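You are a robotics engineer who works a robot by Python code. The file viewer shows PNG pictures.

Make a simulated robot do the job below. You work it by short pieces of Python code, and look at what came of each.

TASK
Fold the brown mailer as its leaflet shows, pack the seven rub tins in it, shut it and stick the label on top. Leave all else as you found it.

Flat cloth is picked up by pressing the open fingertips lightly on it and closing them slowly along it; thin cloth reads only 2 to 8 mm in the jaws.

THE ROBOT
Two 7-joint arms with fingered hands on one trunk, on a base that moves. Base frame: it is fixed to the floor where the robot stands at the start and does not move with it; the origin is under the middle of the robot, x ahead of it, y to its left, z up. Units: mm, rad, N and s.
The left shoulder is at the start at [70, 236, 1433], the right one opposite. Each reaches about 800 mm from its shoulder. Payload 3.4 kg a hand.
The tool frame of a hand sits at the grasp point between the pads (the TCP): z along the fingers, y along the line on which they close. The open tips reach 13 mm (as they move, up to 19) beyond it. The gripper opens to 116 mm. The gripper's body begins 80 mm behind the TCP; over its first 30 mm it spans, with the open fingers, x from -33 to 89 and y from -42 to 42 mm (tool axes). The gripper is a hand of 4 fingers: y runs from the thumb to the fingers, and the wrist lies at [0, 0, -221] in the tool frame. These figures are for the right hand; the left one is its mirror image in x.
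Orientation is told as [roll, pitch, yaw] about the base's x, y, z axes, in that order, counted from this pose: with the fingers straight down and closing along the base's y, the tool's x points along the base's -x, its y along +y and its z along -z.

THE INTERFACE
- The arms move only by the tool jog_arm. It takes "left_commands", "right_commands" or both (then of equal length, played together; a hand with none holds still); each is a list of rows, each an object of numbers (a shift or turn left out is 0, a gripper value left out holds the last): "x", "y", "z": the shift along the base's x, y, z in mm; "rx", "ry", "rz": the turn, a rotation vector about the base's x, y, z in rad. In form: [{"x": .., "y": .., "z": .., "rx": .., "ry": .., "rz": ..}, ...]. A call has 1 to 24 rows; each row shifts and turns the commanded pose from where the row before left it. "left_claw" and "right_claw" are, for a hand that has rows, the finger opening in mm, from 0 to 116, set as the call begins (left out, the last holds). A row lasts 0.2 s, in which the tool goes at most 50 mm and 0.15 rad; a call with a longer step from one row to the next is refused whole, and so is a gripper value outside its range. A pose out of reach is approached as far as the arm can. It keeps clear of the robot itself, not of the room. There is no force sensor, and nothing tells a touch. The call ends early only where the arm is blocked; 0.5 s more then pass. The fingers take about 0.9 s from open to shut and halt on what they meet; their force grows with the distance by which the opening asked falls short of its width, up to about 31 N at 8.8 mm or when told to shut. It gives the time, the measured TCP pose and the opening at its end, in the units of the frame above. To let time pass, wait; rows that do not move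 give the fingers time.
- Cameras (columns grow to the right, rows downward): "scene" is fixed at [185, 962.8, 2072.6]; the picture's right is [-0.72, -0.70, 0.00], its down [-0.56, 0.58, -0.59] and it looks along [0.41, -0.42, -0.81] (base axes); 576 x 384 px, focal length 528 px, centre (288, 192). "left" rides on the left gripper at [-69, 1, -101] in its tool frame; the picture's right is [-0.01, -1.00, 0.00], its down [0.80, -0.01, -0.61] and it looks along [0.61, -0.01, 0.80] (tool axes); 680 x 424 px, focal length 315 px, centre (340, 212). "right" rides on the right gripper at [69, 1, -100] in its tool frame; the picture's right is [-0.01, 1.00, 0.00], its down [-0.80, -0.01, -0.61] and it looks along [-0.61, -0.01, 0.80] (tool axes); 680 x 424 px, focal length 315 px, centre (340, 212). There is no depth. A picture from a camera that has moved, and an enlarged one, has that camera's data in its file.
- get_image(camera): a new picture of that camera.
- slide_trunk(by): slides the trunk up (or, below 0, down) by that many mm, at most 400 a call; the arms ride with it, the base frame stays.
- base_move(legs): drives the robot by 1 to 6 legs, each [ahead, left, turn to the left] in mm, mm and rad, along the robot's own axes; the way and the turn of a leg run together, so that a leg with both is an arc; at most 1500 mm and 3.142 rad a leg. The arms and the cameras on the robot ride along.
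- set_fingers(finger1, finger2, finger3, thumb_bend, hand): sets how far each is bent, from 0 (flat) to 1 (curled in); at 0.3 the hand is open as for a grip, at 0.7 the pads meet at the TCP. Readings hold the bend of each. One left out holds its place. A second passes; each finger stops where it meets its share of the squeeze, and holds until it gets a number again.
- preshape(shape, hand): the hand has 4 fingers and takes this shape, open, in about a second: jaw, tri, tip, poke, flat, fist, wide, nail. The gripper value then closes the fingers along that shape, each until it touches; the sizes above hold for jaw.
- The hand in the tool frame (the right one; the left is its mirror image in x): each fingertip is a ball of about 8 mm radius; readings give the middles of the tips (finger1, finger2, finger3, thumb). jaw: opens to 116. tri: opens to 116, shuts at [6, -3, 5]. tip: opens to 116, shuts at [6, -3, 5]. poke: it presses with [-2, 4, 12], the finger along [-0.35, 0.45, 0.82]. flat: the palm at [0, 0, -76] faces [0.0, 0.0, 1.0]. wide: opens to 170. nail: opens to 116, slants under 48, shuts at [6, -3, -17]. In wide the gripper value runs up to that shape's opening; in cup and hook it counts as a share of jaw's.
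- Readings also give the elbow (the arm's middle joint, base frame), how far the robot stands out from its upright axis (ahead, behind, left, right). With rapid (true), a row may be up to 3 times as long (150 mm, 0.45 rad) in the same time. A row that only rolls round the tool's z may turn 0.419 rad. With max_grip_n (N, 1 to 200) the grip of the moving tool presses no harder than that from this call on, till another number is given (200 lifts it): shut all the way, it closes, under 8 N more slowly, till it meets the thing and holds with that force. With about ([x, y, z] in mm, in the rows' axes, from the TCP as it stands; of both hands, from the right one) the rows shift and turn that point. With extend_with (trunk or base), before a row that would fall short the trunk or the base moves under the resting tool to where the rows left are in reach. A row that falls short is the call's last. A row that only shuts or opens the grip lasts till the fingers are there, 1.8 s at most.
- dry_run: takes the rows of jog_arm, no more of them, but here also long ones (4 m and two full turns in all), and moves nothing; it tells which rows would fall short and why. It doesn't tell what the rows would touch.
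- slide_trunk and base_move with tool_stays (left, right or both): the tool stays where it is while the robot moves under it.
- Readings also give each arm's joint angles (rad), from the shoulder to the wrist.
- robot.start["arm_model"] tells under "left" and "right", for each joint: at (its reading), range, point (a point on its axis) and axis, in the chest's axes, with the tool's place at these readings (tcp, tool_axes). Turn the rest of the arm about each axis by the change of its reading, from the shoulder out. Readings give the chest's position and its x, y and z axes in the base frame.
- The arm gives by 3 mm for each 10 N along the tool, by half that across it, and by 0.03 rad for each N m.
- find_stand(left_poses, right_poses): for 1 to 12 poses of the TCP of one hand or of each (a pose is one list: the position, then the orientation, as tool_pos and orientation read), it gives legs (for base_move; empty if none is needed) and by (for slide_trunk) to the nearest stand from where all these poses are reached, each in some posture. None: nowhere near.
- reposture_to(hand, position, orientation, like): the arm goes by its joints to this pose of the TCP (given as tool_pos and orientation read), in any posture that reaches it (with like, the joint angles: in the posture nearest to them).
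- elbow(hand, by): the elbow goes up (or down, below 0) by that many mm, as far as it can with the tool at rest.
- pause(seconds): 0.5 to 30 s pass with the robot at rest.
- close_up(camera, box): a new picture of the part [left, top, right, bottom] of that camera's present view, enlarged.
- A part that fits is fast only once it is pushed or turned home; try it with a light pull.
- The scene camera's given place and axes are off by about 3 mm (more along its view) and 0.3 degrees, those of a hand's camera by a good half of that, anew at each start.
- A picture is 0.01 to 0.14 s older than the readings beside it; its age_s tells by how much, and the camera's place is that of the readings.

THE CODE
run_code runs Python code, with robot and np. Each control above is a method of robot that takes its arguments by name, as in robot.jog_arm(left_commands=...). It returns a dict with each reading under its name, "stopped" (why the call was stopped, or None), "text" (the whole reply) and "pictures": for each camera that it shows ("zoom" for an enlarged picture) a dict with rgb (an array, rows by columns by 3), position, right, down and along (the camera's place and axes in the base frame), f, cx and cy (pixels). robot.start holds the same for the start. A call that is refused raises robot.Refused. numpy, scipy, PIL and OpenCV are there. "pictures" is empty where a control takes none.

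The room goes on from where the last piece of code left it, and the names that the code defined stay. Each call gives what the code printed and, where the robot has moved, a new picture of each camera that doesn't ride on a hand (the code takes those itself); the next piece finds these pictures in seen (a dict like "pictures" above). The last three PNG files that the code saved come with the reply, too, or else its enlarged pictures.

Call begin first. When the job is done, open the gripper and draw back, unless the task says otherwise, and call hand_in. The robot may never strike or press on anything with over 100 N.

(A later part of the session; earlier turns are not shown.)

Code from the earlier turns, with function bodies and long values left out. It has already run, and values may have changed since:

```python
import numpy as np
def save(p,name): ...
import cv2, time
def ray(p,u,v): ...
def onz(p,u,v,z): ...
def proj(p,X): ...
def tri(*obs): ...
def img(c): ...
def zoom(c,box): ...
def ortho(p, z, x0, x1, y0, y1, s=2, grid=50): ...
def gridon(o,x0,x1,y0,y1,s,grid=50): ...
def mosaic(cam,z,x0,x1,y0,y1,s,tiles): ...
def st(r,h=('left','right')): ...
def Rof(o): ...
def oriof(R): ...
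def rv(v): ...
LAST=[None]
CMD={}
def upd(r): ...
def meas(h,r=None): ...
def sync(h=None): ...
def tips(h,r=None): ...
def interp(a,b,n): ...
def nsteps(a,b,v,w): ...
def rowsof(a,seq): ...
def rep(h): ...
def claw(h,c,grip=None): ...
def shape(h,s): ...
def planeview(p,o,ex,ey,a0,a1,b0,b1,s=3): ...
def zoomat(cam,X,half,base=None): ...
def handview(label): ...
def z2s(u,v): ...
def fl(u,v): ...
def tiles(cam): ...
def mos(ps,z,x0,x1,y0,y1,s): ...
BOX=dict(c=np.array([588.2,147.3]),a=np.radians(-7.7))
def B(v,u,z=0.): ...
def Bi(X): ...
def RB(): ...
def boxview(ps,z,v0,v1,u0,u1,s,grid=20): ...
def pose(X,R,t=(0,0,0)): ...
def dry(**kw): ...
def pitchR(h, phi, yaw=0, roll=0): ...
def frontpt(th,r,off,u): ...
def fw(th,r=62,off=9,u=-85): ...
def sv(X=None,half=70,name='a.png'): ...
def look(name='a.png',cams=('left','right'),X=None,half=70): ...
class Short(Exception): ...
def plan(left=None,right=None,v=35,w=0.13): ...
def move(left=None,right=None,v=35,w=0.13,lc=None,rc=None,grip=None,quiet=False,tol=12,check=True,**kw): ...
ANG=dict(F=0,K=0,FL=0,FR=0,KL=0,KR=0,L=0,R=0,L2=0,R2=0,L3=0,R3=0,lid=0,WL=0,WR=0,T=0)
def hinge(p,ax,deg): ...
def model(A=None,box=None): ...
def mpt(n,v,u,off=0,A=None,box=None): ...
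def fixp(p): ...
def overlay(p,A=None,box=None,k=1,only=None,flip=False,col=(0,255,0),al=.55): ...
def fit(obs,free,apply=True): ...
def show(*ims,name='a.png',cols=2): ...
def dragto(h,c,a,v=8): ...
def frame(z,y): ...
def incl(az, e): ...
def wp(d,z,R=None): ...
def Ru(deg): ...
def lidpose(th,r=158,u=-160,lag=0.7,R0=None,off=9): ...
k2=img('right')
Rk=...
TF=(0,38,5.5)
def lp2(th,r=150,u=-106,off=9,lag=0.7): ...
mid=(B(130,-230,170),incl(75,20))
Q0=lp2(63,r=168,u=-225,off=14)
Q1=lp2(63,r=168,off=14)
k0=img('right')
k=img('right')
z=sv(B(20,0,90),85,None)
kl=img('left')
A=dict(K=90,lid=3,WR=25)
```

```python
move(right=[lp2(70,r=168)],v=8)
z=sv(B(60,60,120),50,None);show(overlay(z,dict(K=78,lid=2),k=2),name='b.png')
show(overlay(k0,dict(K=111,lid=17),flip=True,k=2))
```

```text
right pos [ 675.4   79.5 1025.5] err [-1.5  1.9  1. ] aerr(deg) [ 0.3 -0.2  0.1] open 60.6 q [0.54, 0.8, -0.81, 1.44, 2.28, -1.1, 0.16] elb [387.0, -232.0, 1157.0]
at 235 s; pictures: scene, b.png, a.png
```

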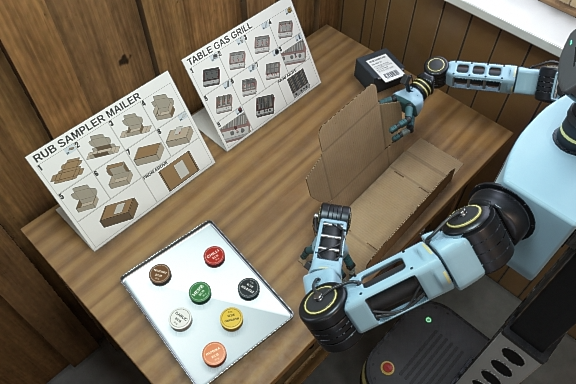

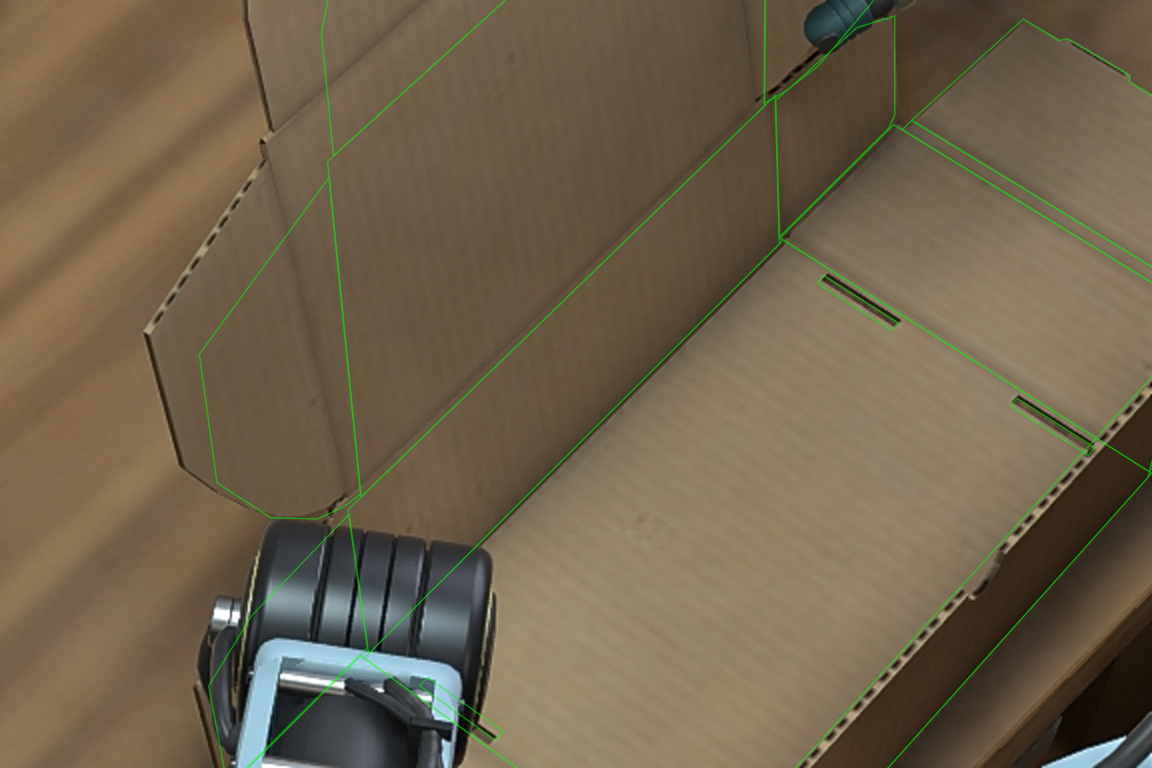

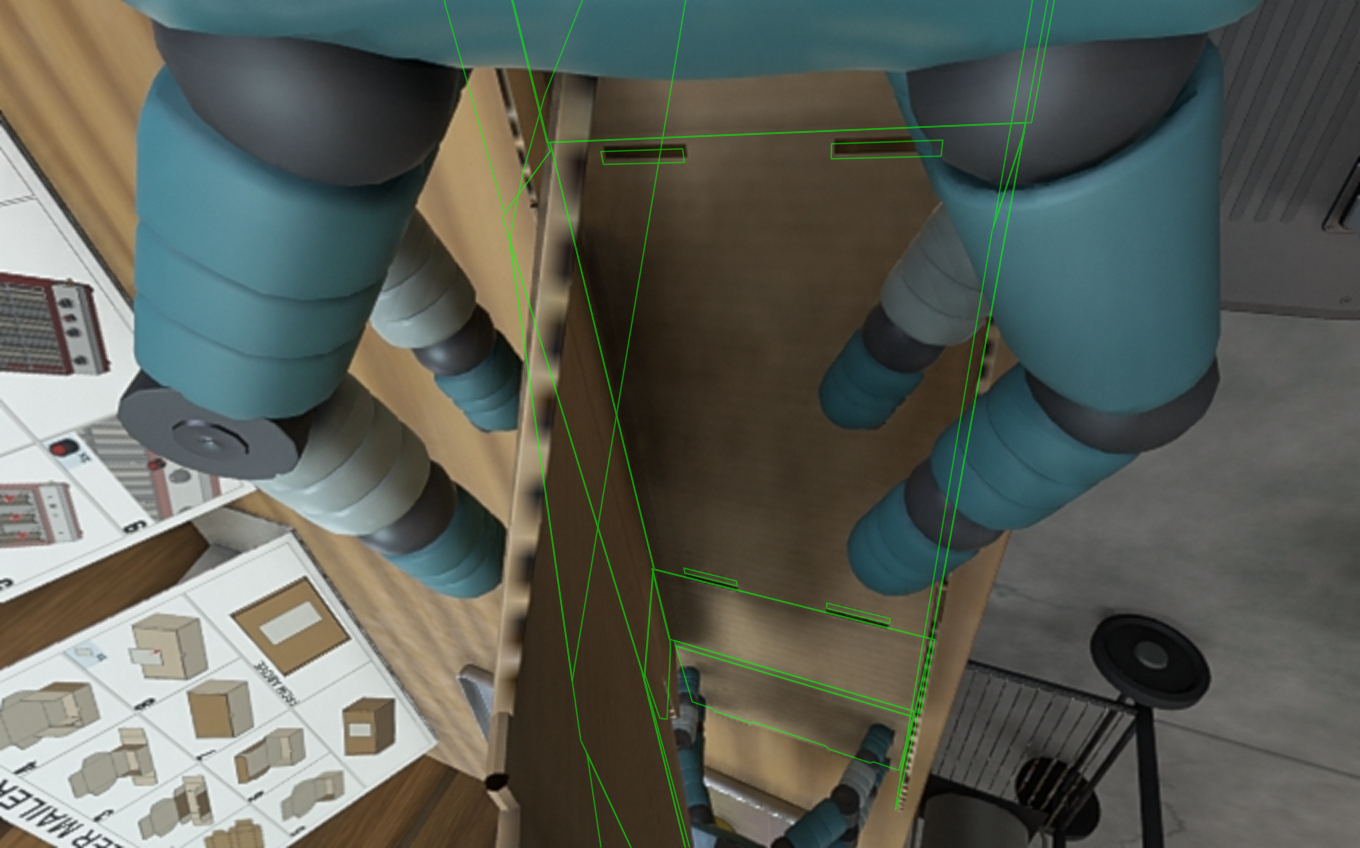

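```python
move(right=[lp2(72,r=168,u=-122)],v=5)
z=sv(B(60,60,120),50,None)
move(right=[lp2(72,r=168,u=-215)],v=15)
z2=sv(B(60,60,120),50,None)
show(overlay(z,dict(K=90,lid=2),k=1.3),overlay(z2,dict(K=90,lid=2),k=1.3))
```

```text
right pos [ 671.4   62.9 1026.7] err [-0.3  1.6  0.8] aerr(deg) [ 0.2 -0.2  0.1] open 60.6 q [0.52, 0.85, -0.8, 1.45, 2.32, -1.1, 0.11] elb [381.0, -239.0, 1163.0]
right pos [ 674.1  -29.3 1026.3] err [-1.3  2.3  0.4] aerr(deg) [ 0.2 -0.2  0.1] open 60.6 q [0.51, 0.92, -0.72, 1.26, 2.39, -1.34, -0.01] elb [372.0, -252.0, 1179.0]
at 238 s; pictures: scene, a.png
```

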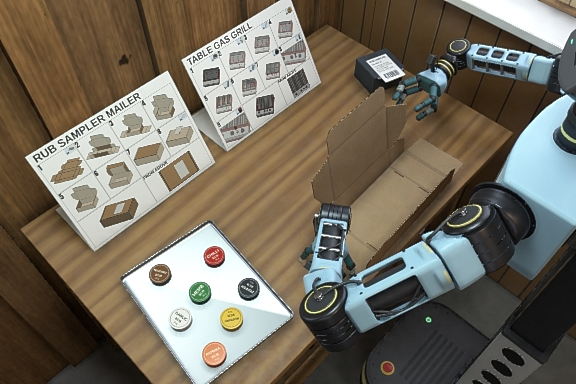

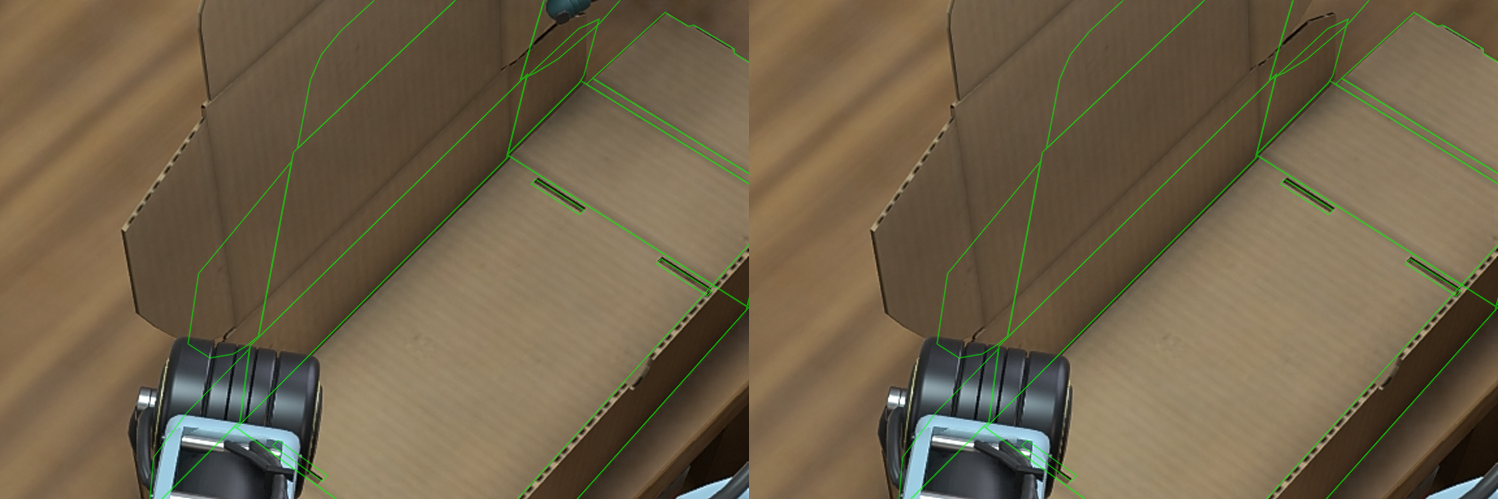

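```python
move(right=[lp2(72,r=168,u=-120)],v=15)
move(right=[lp2(t,r=168,u=-120) for t in (80,90,100,110,120)],v=10)
upd(robot.pause(seconds=12))
k0=img('right');z0=sv(B(40,0,90),75,None)
move(right=[lp2(t,r=168,u=-120) for t in (110,100,90,80)],v=8)
k=img('right');z=sv(B(60,60,120),50,None)
show(overlay(z0,dict(K=112,lid=12)),overlay(k0,dict(K=112,lid=12),flip=True),overlay(z,dict(K=90,lid=2)),overlay(k,dict(K=90,lid=2),flip=True))
```

```text
right pos [ 670.8   65.7 1026.2] err [-0.8  2.4  0.3] aerr(deg) [ 0.2 -0.2  0. ] open 60.6 q [0.51, 0.84, -0.8, 1.45, 2.31, -1.1, 0.11] elb [383.0, -240.0, 1162.0]
right pos [535.2  59.7 999.7] err [-2.3  1.7  0.9] aerr(deg) [ 0.  -0.2 -0.1] open 60.8 q [-0.25, 1.08, -0.45, 1.93, 2.5, -0.8, -0.79] elb [258.0, -280.0, 1182.0]
right pos [ 647.2   63.7 1031. ] err [-0.7  1.3  1.5] aerr(deg) [ 0.1 -0.1 -0. ] open 60.9 q [0.39, 0.92, -0.73, 1.6, 2.31, -1.03, 0.03] elb [354.0, -254.0, 1165.0]
at 259 s; pictures: scene, a.png
```

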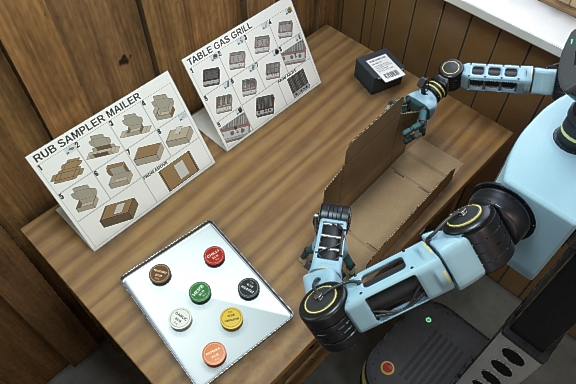

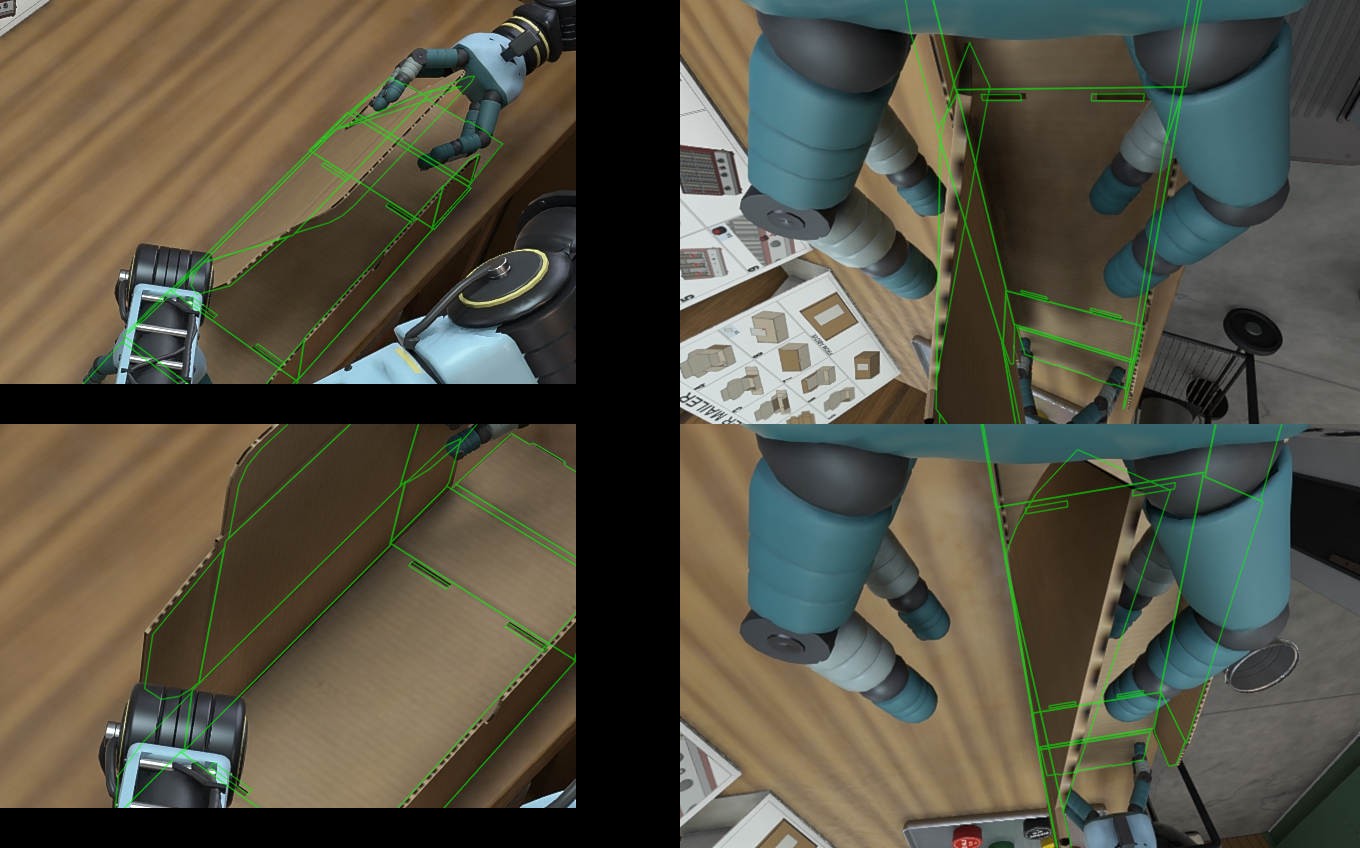

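```python
ANG.update(K=90,lid=1,WR=35)
move(right=[lp2(86,r=168,u=-122)],v=8)
move(right=[lp2(88,r=168,u=-225)],v=15)
k=img('right')
move(right=(B(0,-230,170),frame([0,np.cos(.8),-np.sin(.8)],[1,0,0])))
k2=img('right');z=sv(B(20,-30,80),65,None)
show(overlay(z,k=2),overlay(k2,flip=True,k=1.7),cols=1)
```

```text
right pos [ 629.7   62.  1030.1] err [-0.1  2.3  0.2] aerr(deg) [ 0.  -0.1 -0.1] open 60.9 q [0.29, 0.97, -0.68, 1.69, 2.34, -0.98, -0.06] elb [338.0, -262.0, 1168.0]
right pos [ 626.6  -41.7 1031.5] err [-1.2  1.8  1.9] aerr(deg) [ 0.1 -0.2  0.1] open 60.9 q [0.22, 1.09, -0.56, 1.5, 2.49, -1.23, -0.25] elb [323.0, -286.0, 1193.0]
STOPPED: stopped in row 4 (right hand): the arm was blocked; the commanded pose is now the measured one | t: 263.4
 | ot x, y, heading: [196.0, 189.2, -0.007]
stands out: [477.0, 263.0, 532.0, 554.0]
chest position: [200.4, 187.5, 1322.8]
chest axes: [[1.0, -0.0023, -0.0016], [0.0023, 1.0, 0.0003], [0.0016, -0.0003, 1.0]]
stopped in row 4 (right hand): the arm was blocked; the commanded pose is now the measured one
right pos [ 610.2  -41.4 1029.7] err [41.3  9.1 -0.3] aerr(deg) [21.4 -1.  -4.8] open 60.9 q [0.21, 1.21, -0.57, 1.66, 2.4, -1.14, -0.16] elb [316.0, -301.0, 1221.0]
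Traceback (most recent call last):
  File "code48", line 6, in <module>
    move(right=(B(0,-230,170),frame([0,np.cos(.8),-np.sin(.8)],[1,0,0])))
    ~~~~^^^^^^^^^^^^^^^^^^^^^^^^^^^^^^^^^^^^^^^^^^^^^^^^^^^^^^^^^^^^^^^^^
  File "code19", line 43, in move
    raise Short()
Short
at 263 s; pictures: scene
```

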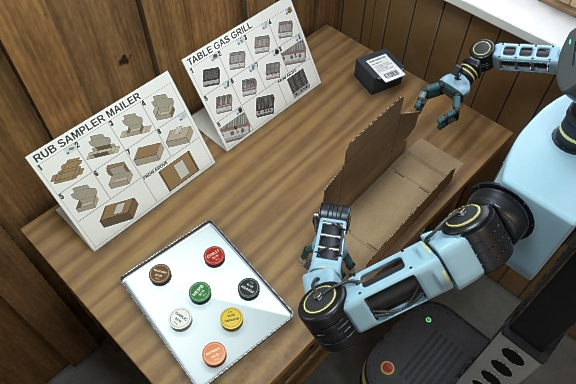

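```python
p,R=CMD['left'];move(left=(p+[0,0,40],R))
r=upd(robot.base_move(legs=[[0,85,0]],tool_stays='both'));print(r['stopped'],r['robot x, y, heading'],r['stands out']);sync()
rep('left');rep('right')
z=sv(B(20,-30,80),65,None)
show(overlay(z,k=2),cols=1)
```

```text
left pos [552.2 434.6 913. ] err [2.6 0.5 6. ] aerr(deg) [ 0.1 -0.1 -0. ] open 114.8 q [0.8, 1.15, -1.37, 2.1, 1.03, -1.3, -2.1] elb [371.0, 661.0, 1229.0]
None [194.5, 275.9, -0.002] [477.0, 263.0, 492.0, 575.0]
left pos [551.9 431.1 913.3] err [0. 0. 0.] aerr(deg) [0. 0. 0.] open 114.8 q [0.82, 0.88, -1.39, 2.06, 0.96, -1.44, -1.92] elb [419.0, 702.0, 1194.0]
right pos [ 609.9  -43.4 1030.1] err [0. 0. 0.] aerr(deg) [0. 0. 0.] open 60.9 q [0.2, 1.24, -0.51, 1.41, 2.47, -1.38, -0.3] elb [310.0, -215.0, 1229.0]
at 267 s; pictures: scene, a.png
```

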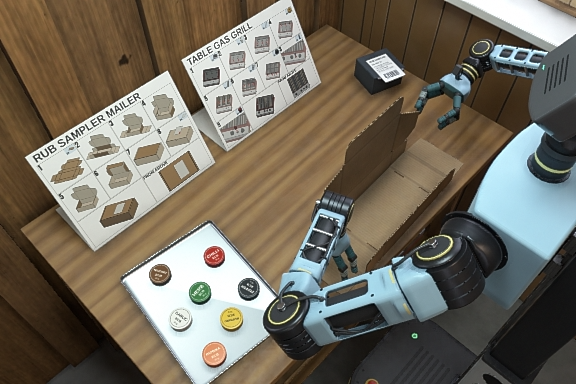

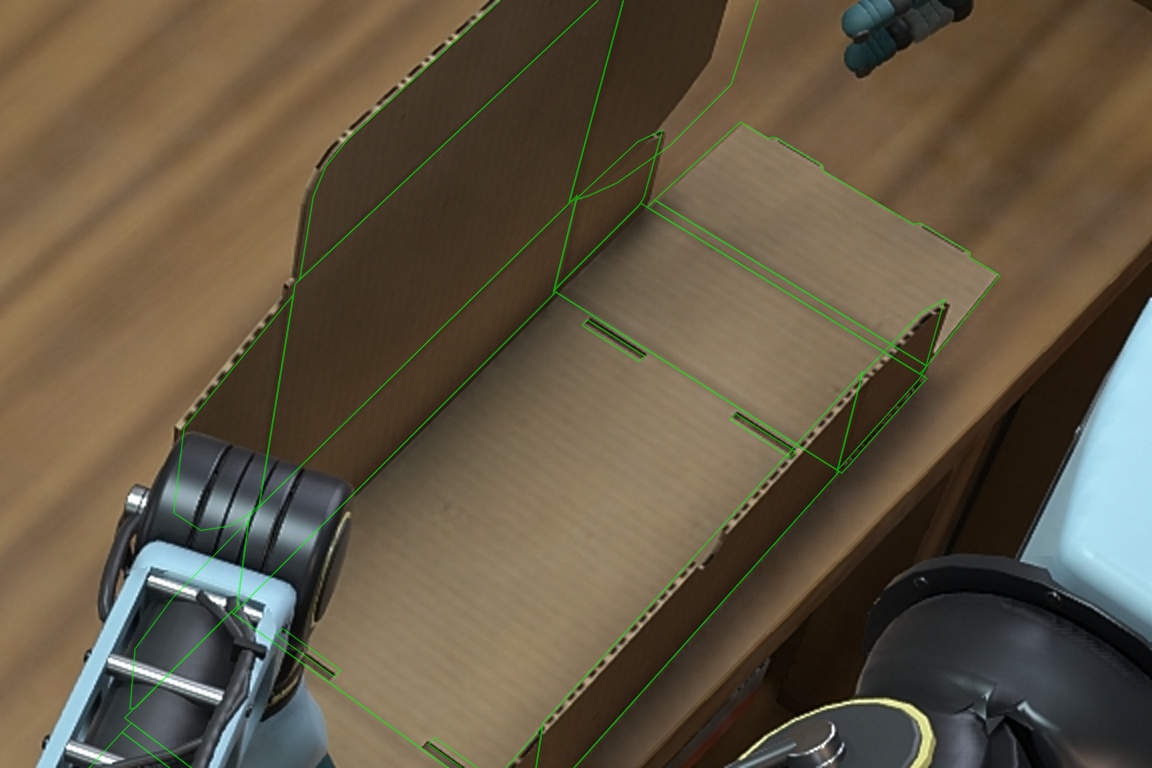

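```python
ANG.update(F=92.5,K=89.5,lid=1,WR=18)
move(left=[(B(0,255,115),None),(B(-12,45,115),pitchR('left',0))])
move(left=(B(-12,45,25),None));move(left=(B(-12,45,8),None),v=6)
def side(h,e,az=None,v=None):
    # hand pointing inward from its own side, closing along v, camera on top
    s=1 if h=='right' else -1
    a=np.radians(90 if az is None else az);e=np.radians(e)
    return frame([np.cos(e)*np.cos(a),s*np.cos(e)*np.sin(a),-np.sin(e)],[np.sin(a),-s*np.cos(a),0])
move(right=(B(40,-240,190),side('right',40)))
print(LAST[0]['stands out'])
k=img('right');show(overlay(k,flip=True,k=2))
```

```text
left pos [545.3 224.1 973.5] err [-0.7  0.3 -1.5] aerr(deg) [0.1 0.  0.3] open 114.8 q [0.82, 0.14, -1.28, 1.75, 0.85, -1.82, -0.12] elb [477.0, 518.0, 1143.0]
left pos [546.3 224.8 884.3] err [ 0.3  1.  -0.7] aerr(deg) [ 0.1  0.  -0. ] open 114.8 q [0.73, 0.13, -1.38, 1.56, 0.74, -1.59, -0.19] elb [455.0, 516.0, 1122.0]
left pos [545.4 223.8 874.4] err [-0.6  0.   6.4] aerr(deg) [-0.1 -0.3 -0. ] open 115.3 q [0.71, 0.13, -1.39, 1.53, 0.72, -1.56, -0.2] elb [455.0, 513.0, 1120.0]
right pos [ 607.6  -59.  1049.1] err [-1.7 -0.1 -0.9] aerr(deg) [-0.  -0.3 -0.3] open 60.9 q [0.33, 1.34, -0.53, 1.55, 2.24, -1.4, -0.12] elb [317.0, -227.0, 1259.0]
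[479.0, 263.0, 301.0, 571.0]
at 274 s; pictures: scene, a.png
```

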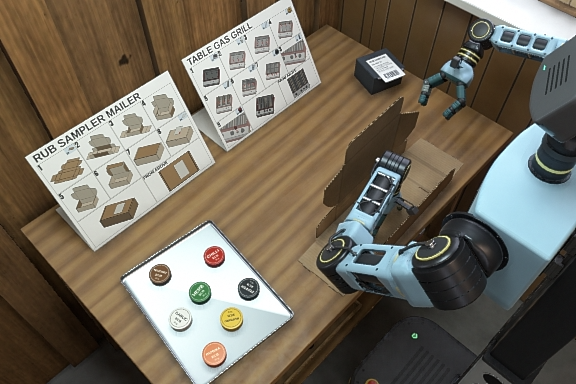

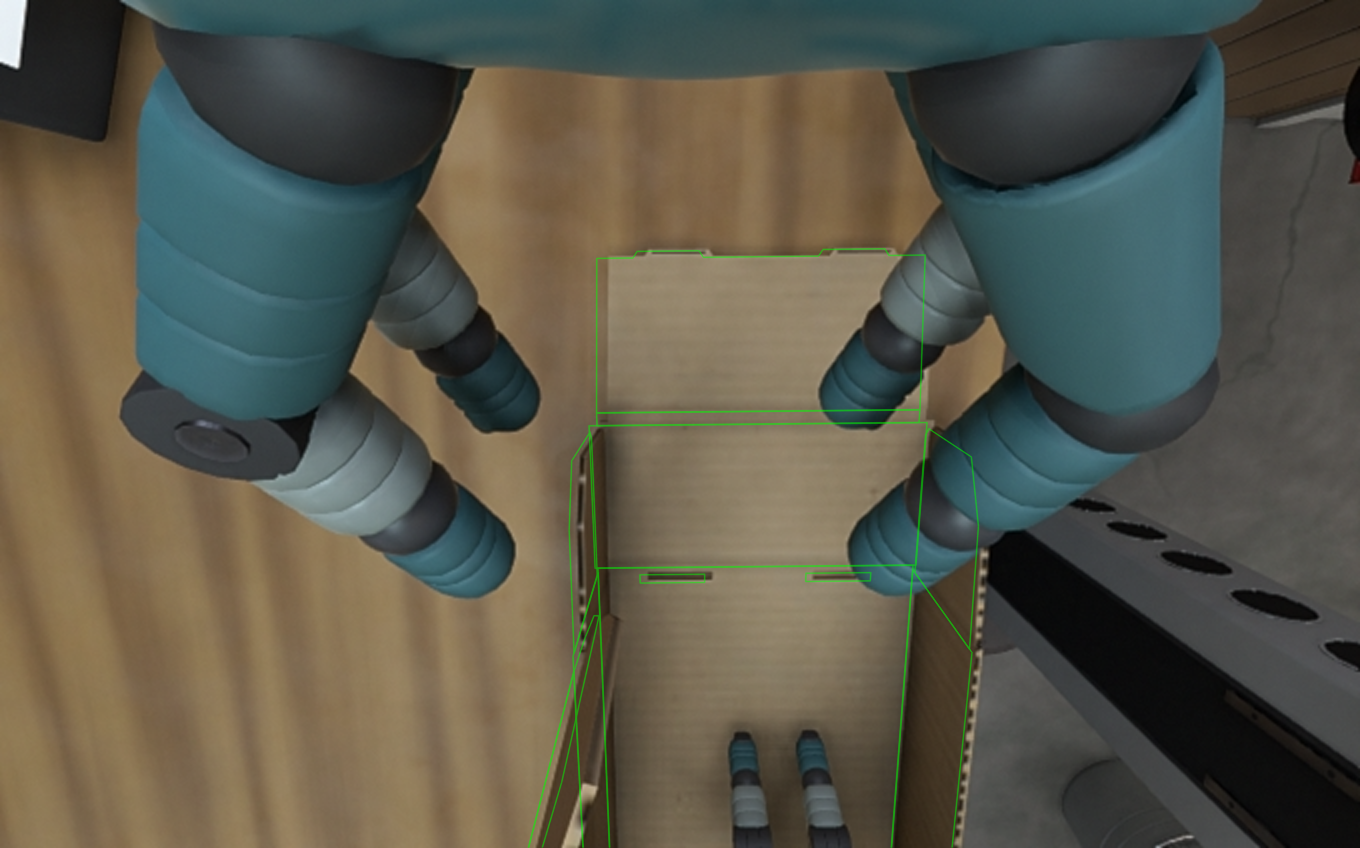

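```python
def F2(u,v,k=2): return (680-u/k,424-v/k)
fit([(k,F2(677,577),'sRb',(43.6,-121.6)),(k,F2(843,576),'sRa',(-43.6,-121.6)),(k,F2(608,259),'R3',(77,-285)),(k,F2(933,421),'R',(-84,-204.5))],['x','y','a'])
fit([(k,F2(618,618),'WR',(227,-185.5)),(k,F2(590,790),'WR',(287.5,-185.5)),(k,F2(583,600),'KR',(156,-145))][:2],['WR'])
show(overlay(k,flip=True,k=2))
def wingpinch(w,z=178,d=38):
    t=np.radians(w);X=B(82.5-d*np.sin(t),-118.5-d*np.cos(t),z)
    return (X,RB()@rv([0,0,-t])@frame([0,0,-1],[1,0,0])@np.eye(3)) if False else (X,rv([0,0,-t])@frame([0,0,-1],[1,0,0]))
dry(right=[(B(60,-200,280),frame([0,0,-1],[1,0,0])),wingpinch(25,260),wingpinch(25),wingpinch(-30)])
```

```text
{'x': np.float64(557.6), 'y': np.float64(178.8), 'a': np.float64(1.9)} res mm [-0.5 -0.2 -0.4 -0.4  1.3  1.3 -0.5 -0.8]
{'WR': np.float64(20.1)} res mm [-0.3  0.7 -0.3  1.6]
every row is in reach
right fingertips at the last pose, as now bent (base frame): [[686.0, 67.0, 1033.0], [706.0, 35.0, 1033.0], [641.0, -5.0, 1033.0], [621.0, 27.0, 1033.0]]
at 274 s; pictures: scene, a.png
```

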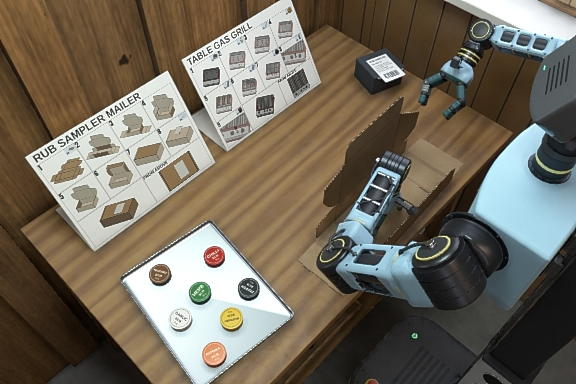

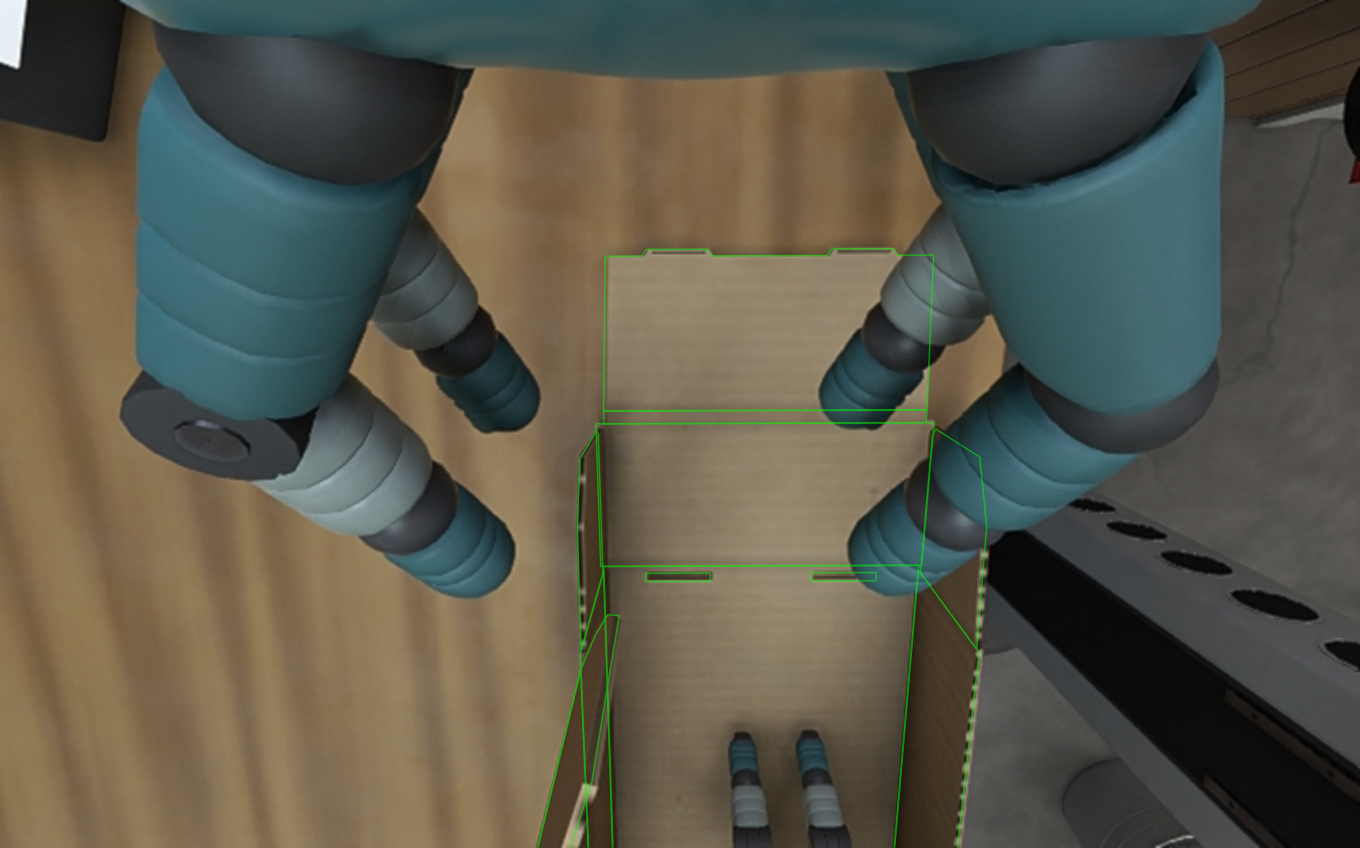

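```python
def wingpinch(w,z=180,d=38,tilt=25):
    t=np.radians(w);X=B(82.5-d*np.sin(t),-118.5-d*np.cos(t),z);e=np.radians(tilt)
    return (X,rv([0,0,-t])@frame([0,np.sin(e),-np.cos(e)],[-1,0,0]))
P_=wingpinch(20);Pup=(P_[0]-P_[1][:,2]*65,P_[1])
L_=[(B(20,-230,230),pitchR('right',0,0,20)),(B(50,-215,250),pitchR('right',0,60,0)@np.eye(3)),Pup]
dry(right=L_+[P_,wingpinch(-25)])
```

```text
right hand would fall short: row 5 (row 5: joint 7 at its end (1 is at the shoulder); short by 3.0 mm and 0.087 rad; another posture of the arm reaches the last pose; with extend_with the robot looks for a place from which the rows are in reach)
right fingertips at the last pose, as now bent (base frame): [[633.0, -1.0, 1028.0], [618.0, 29.0, 1044.0], [686.0, 64.0, 1044.0], [701.0, 33.0, 1027.0]]
at 274 s; pictures: scene
```

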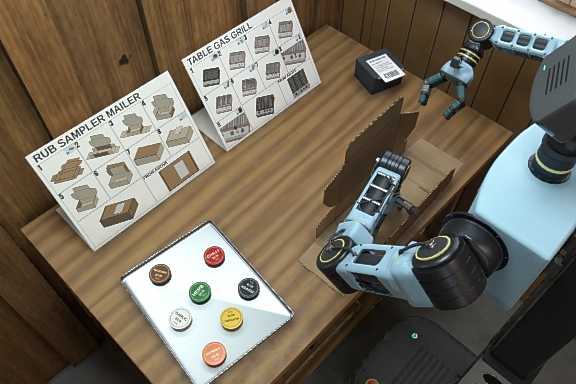

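```python
move(right=L_,rc=44)
k=img('right');show(overlay(k,flip=True,k=1.5));print(LAST[0]['stands out'])
```

```text
right pos [ 624.6    1.9 1099.1] err [0.9 1.  0.2] aerr(deg) [0.2 0.4 0.2] open 43.0 q [0.55, 1.35, -0.53, 2.04, 1.7, -1.34, -2.27] elb [328.0, -227.0, 1271.0]
[490.0, 263.0, 301.0, 572.0]
at 281 s; pictures: scene, a.png
```

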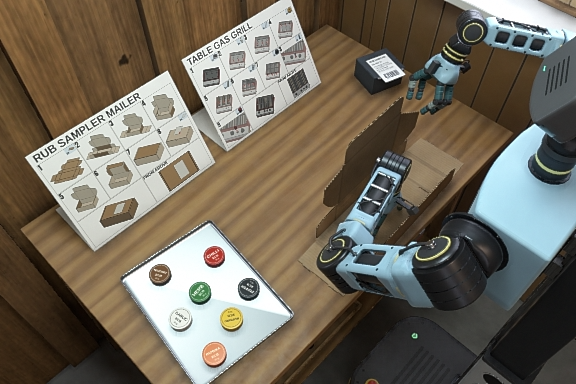

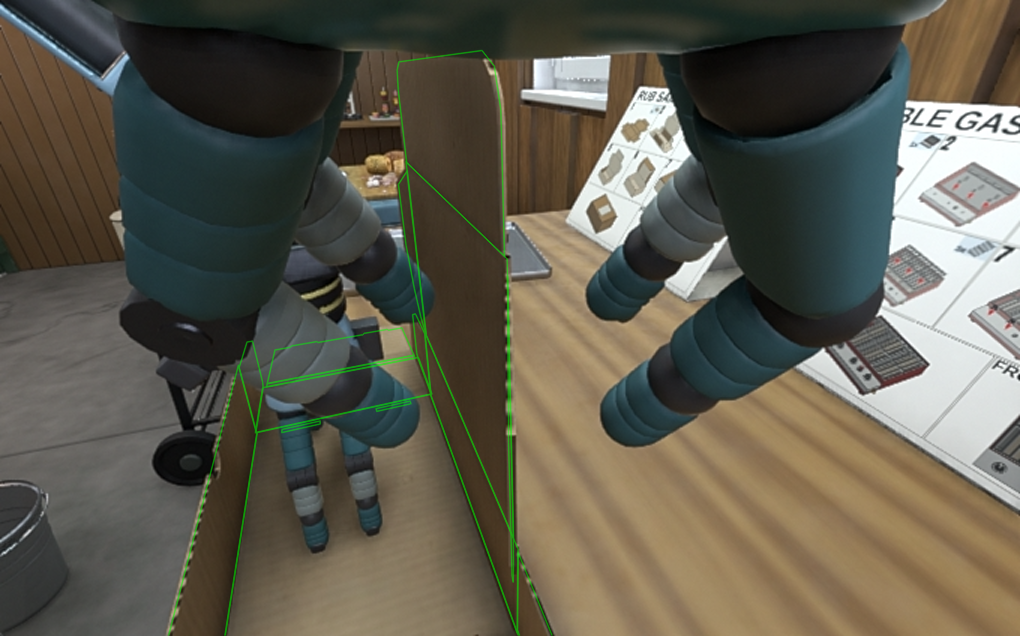

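```python
move(right=P_,v=15)
claw('right',0,grip=200)
move(right=[wingpinch(t) for t in (10,0,-10,-19)],w=0.06)
upd(robot.pause(seconds=6));k0=img('right')
move(right=[wingpinch(t) for t in (-10,-5)],w=0.06)
claw('right',44)
P_=wingpinch(-5);move(right=(P_[0]-P_[1][:,2]*65,P_[1]),v=15)
k=img('right');show(overlay(k0,dict(WR=-15),flip=True,k=1.2),overlay(k,dict(WR=0),flip=True,k=1.2))
```

```text
right pos [ 632.2   27.6 1040.2] err [-0.   0.6  0.2] aerr(deg) [0.2 0.5 0.1] open 43.0 q [0.5, 1.22, -0.63, 2.0, 1.52, -1.27, -2.24] elb [341.0, -212.0, 1236.0]
right pos [ 658.1   28.7 1037.4] err [ 0.5  1.1 -2.6] aerr(deg) [-0.2  0.4  0.1] open 0.3 q [0.78, 0.92, -0.74, 1.61, 1.56, -1.68, -2.98] elb [410.0, -167.0, 1210.0]
right pos [ 649.2   27.4 1038.2] err [ 0.6  2.  -1.8] aerr(deg) [0.  0.2 0.4] open 0.3 q [0.66, 1.02, -0.68, 1.76, 1.57, -1.54, -2.74] elb [381.0, -188.0, 1209.0]
right pos [ 653.1   -1.9 1098.1] err [ 1.2 -0.  -0.8] aerr(deg) [0.2 0.2 0.1] open 44.4 q [0.78, 1.08, -0.64, 1.74, 1.67, -1.66, -2.75] elb [385.0, -197.0, 1234.0]
at 298 s; pictures: scene, a.png
```

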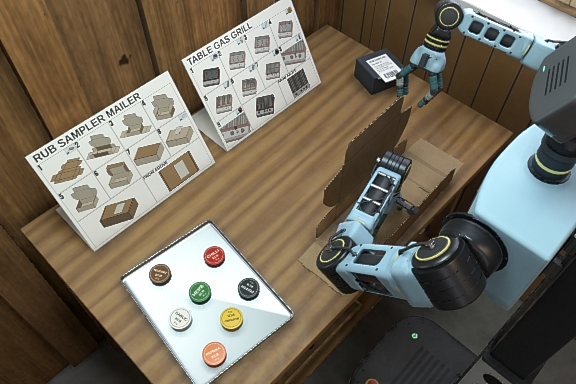

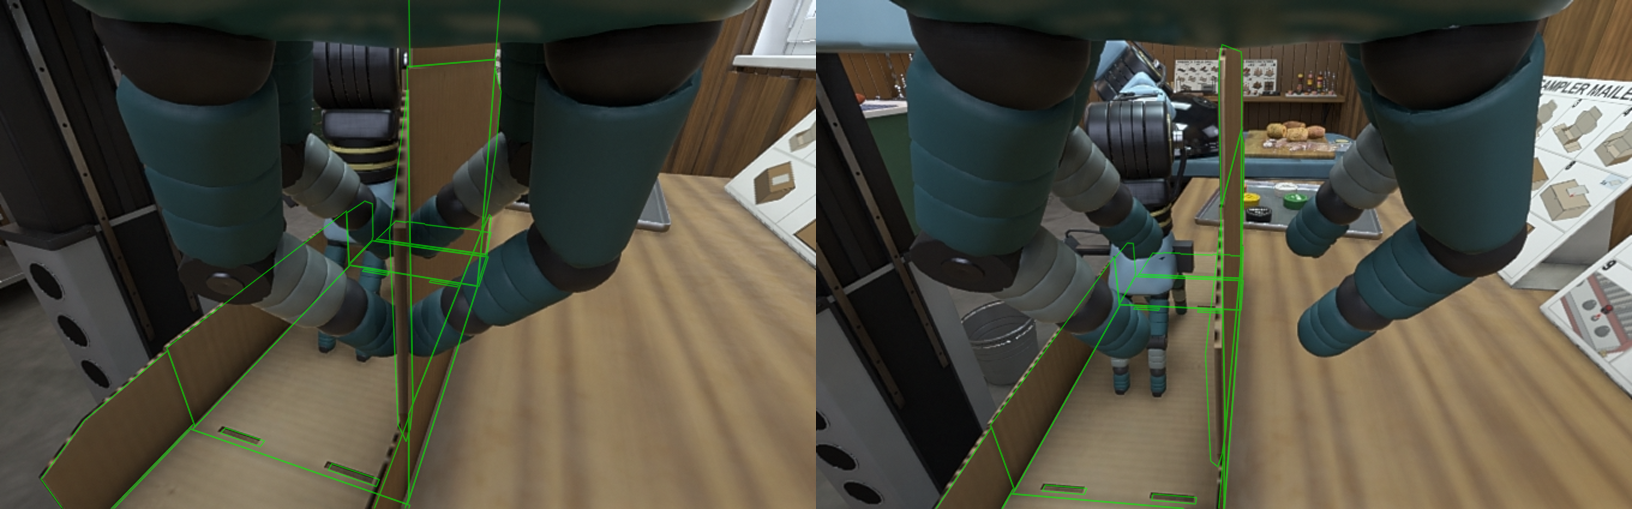

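```python
ANG.update(WR=-3)
move(right=[(B(50,-215,250),pitchR('right',0,60,0)),(B(20,-240,200),pitchR('right',0,0,20)),(B(60,-260,130),side('right',35))],rc=4)
r=upd(robot.slide_trunk(by=-70,tool_stays='both'));print(r['stopped'],r['chest position']);sync('right');rep('left')
def earpose(h,s,phi,r=58,z=50,e=30,az=90,extra=0):
    # s=+1 back ear, -1 front ear
    t=1 if h=='left' else -1;f=np.radians(phi);off=9+6*abs(np.cos(f))+extra
    v=s*(82.5-r*np.sin(f)+off*np.cos(f));u=t*(125.5+r*np.cos(f)+off*np.sin(f))
    R=side(h,e,az);up=19 if R[2,0]>0 else -19
    return pose(B(v,u,z),R,(up,0,5))
E0=earpose('right',1,0,r=120,z=70,extra=32);E1=earpose('right',1,0,extra=32)
dry(right=[E0,E1]+[earpose('right',1,t) for t in (0,30,60,90,110,125)])
```

```text
right pos [626.2 -78.4 988.5] err [-0.1  0.6 -1.5] aerr(deg) [-0.2  0.1 -0.2] open 2.3 q [0.49, 1.14, -0.71, 1.19, 2.22, -1.5, -0.31] elb [351.0, -202.0, 1215.0]
None [199.6, 269.5, 1256.3]
left pos [546.8 222.9 873.8] err [ 0.8 -0.9  5.8] aerr(deg) [-0.1 -0.3  0.1] open 116.1 q [0.79, 0.14, -1.33, 1.69, 0.8, -1.73, -0.14] elb [470.0, 518.0, 1070.0]
every row is in reach
right fingertips at the last pose, as now bent (base frame): [[599.0, 77.0, 909.0], [599.0, 58.0, 876.0], [579.0, 57.0, 876.0], [579.0, 76.0, 909.0]]
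at 306 s; pictures: scene
```

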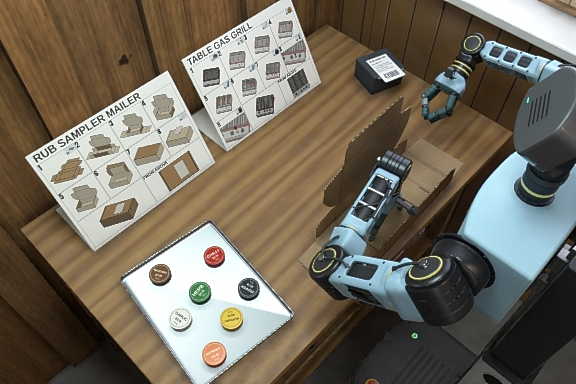

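```python
move(right=[E0,E1],rc=0,v=25)
move(right=[earpose('right',1,t) for t in (0,20,40,60,75,90,105,118)],v=10)
upd(robot.pause(seconds=6));k0=img('right')
move(right=[earpose('right',1,t) for t in (105,90,75,60)],v=10)
k=img('right');show(overlay(k0,dict(KR=118),flip=True,k=1.2),overlay(k,dict(KR=90),flip=True,k=1.2))
```

```text
right pos [695.3 -14.8 895.5] err [ 1.7 -0.7 -0.5] aerr(deg) [ 0.   0.  -0.1] open 0.0 q [0.7, 0.78, -0.73, 0.83, 2.07, -1.56, -0.33] elb [420.0, -142.0, 1108.0]
right pos [587.3  56.4 894.5] err [-0.1 -0.8 -1.5] aerr(deg) [ 0.1 -0.1 -0.2] open 0.0 q [0.22, 1.11, -0.66, 1.61, 2.22, -1.15, -0.18] elb [319.0, -200.0, 1128.0]
right pos [600.6   0.5 895.7] err [-1.2 -1.  -0.3] aerr(deg) [ 0.1 -0.1 -0. ] open 0.0 q [0.28, 1.11, -0.66, 1.42, 2.27, -1.3, -0.28] elb [327.0, -202.0, 1127.0]
at 321 s; pictures: scene, a.png
```

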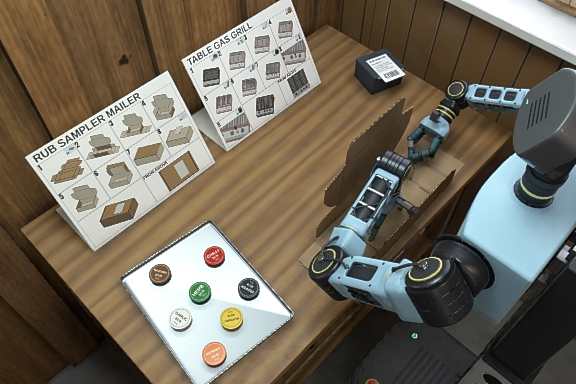

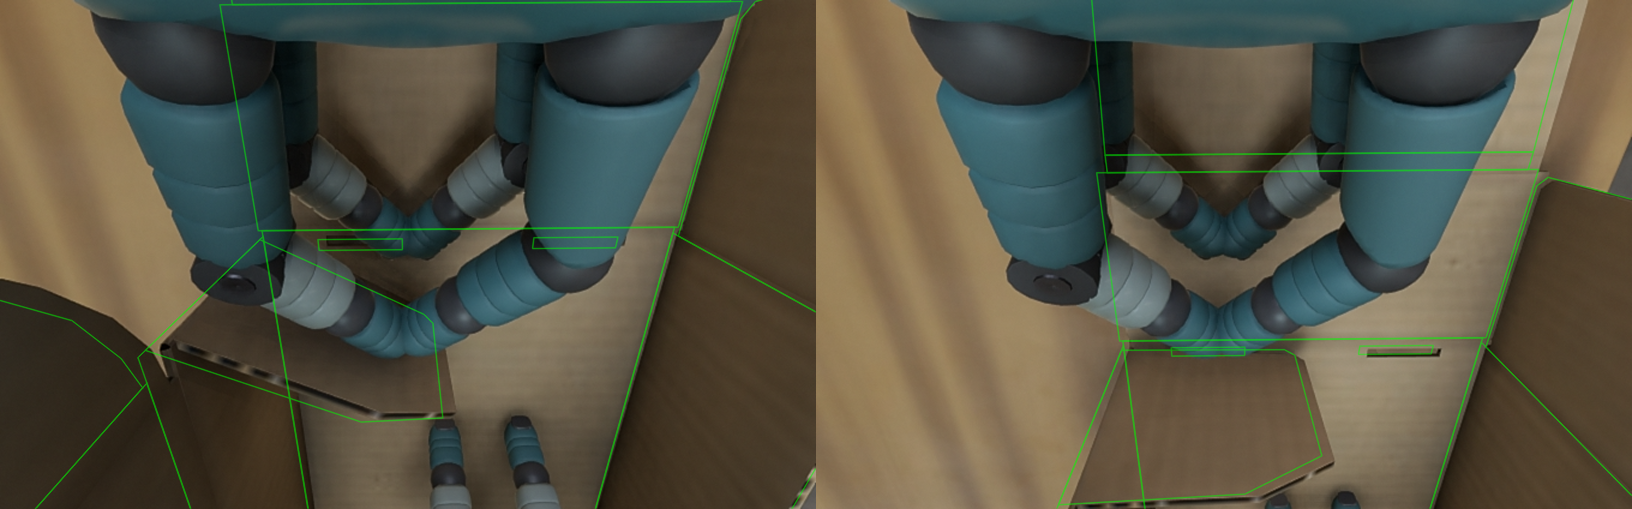

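```python
ANG.update(KR=91,K=91.5);BOX['c']=BOX['c']+[-1.5,0]
E0=earpose('right',-1,0,r=125,z=70,extra=32,az=85);E1=earpose('right',-1,0,extra=32,r=56,az=85)
move(right=[(B(20,-235,70),side('right',30)),(B(-40,-265,70),side('right',30)),E0,E1],v=25)
move(right=[earpose('right',-1,t,r=56) for t in (0,20,40,60,75,90,105,118)],v=10)
upd(robot.pause(seconds=6));k0=img('right')
move(right=[earpose('right',-1,t,r=56) for t in (105,90,75)],v=10)
move(right=(B(0,-190,80),side('right',30)))
k=img('right');show(overlay(k0,dict(FR=118),flip=True,k=1.2),overlay(k,dict(FR=90),flip=True,k=1.2))
```

```text
right pos [431.2 -21.9 895.6] err [-0.8 -1.2 -0.4] aerr(deg) [ 0.3 -0.3 -0.2] open 0.0 q [0.56, 1.74, -1.57, 1.92, 2.86, -0.93, -0.89] elb [259.0, -240.0, 1262.0]
right pos [530.3  47.6 896.9] err [-2.5 -6.9  0.9] aerr(deg) [-0.  -0.8 -1.2] open 0.0 q [0.66, 1.43, -1.38, 1.82, 2.6, -0.89, -0.46] elb [312.0, -229.0, 1200.0]
right pos [530.6  14.9 894.9] err [ 0.1  1.1 -1.1] aerr(deg) [-0.1 -0.2  0. ] open 0.0 q [0.64, 1.45, -1.36, 1.73, 2.63, -1.01, -0.52] elb [308.0, -231.0, 1202.0]
right pos [563.1 -10.6 937.6] err [ 0.6  0.5 -2.4] aerr(deg) [-0.1 -0.2  0.1] open 0.0 q [0.72, 1.47, -1.29, 1.67, 2.61, -1.15, -0.42] elb [309.0, -234.0, 1215.0]
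at 338 s; pictures: scene, a.png
```

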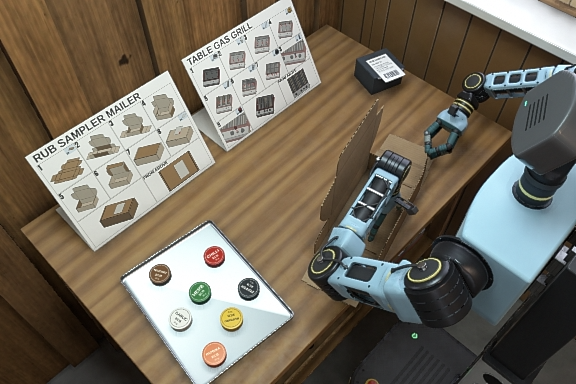

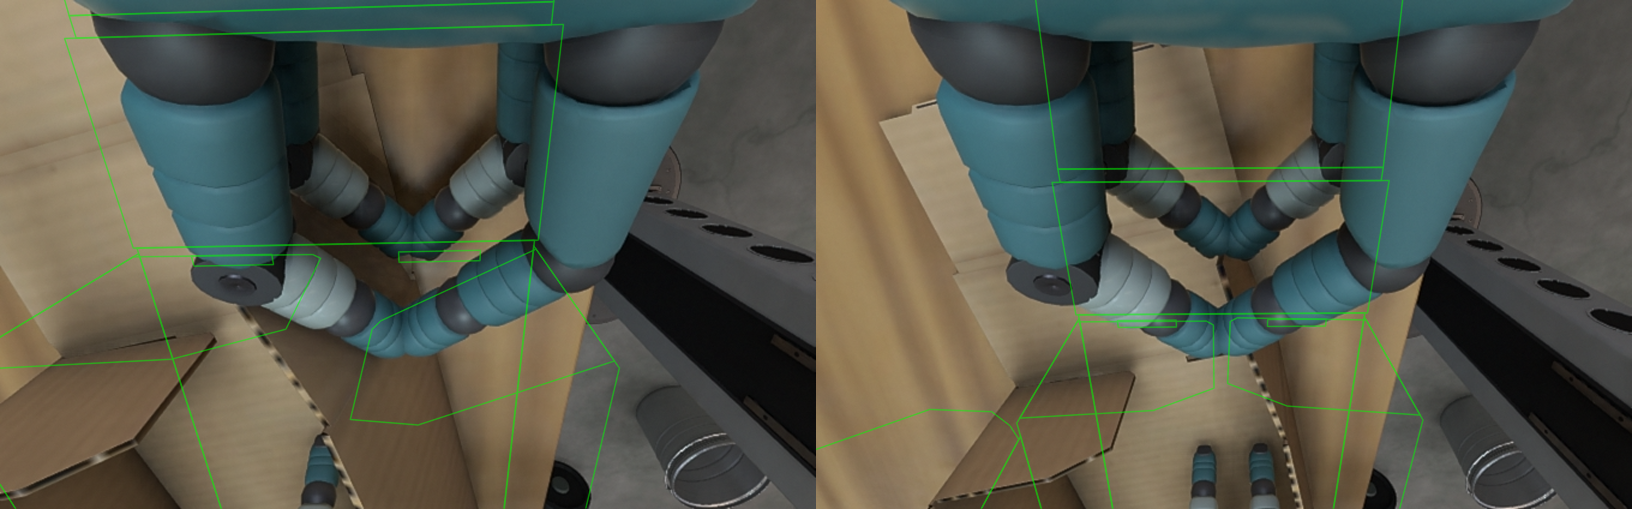

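```python
move(right=(B(0,-210,150),side('right',45)))
k=img('right');z=sv(B(0,-60,40),55,None);kl=img('left')
show(k['rgb'][::-1,::-1],kl['rgb'][::-1,::-1],name='b.png')
show(cv2.resize(z['rgb'],None,fx=2,fy=2,interpolation=cv2.INTER_CUBIC));rep('left')
```

```text
right pos [ 562.1  -32.  1009.2] err [-1.  -0.9 -0.8] aerr(deg) [-0.2 -0.4 -0.1] open 0.0 q [0.85, 1.65, -1.14, 1.91, 2.35, -1.19, -0.05] elb [278.0, -241.0, 1252.0]
left pos [548.6 224.5 873.5] err [2.6 0.7 5.5] aerr(deg) [ 0.1 -0.3  0.6] open 116.0 q [0.8, 0.14, -1.32, 1.7, 0.81, -1.74, -0.13] elb [473.0, 518.0, 1062.0]
at 339 s; pictures: scene, b.png, a.png
```

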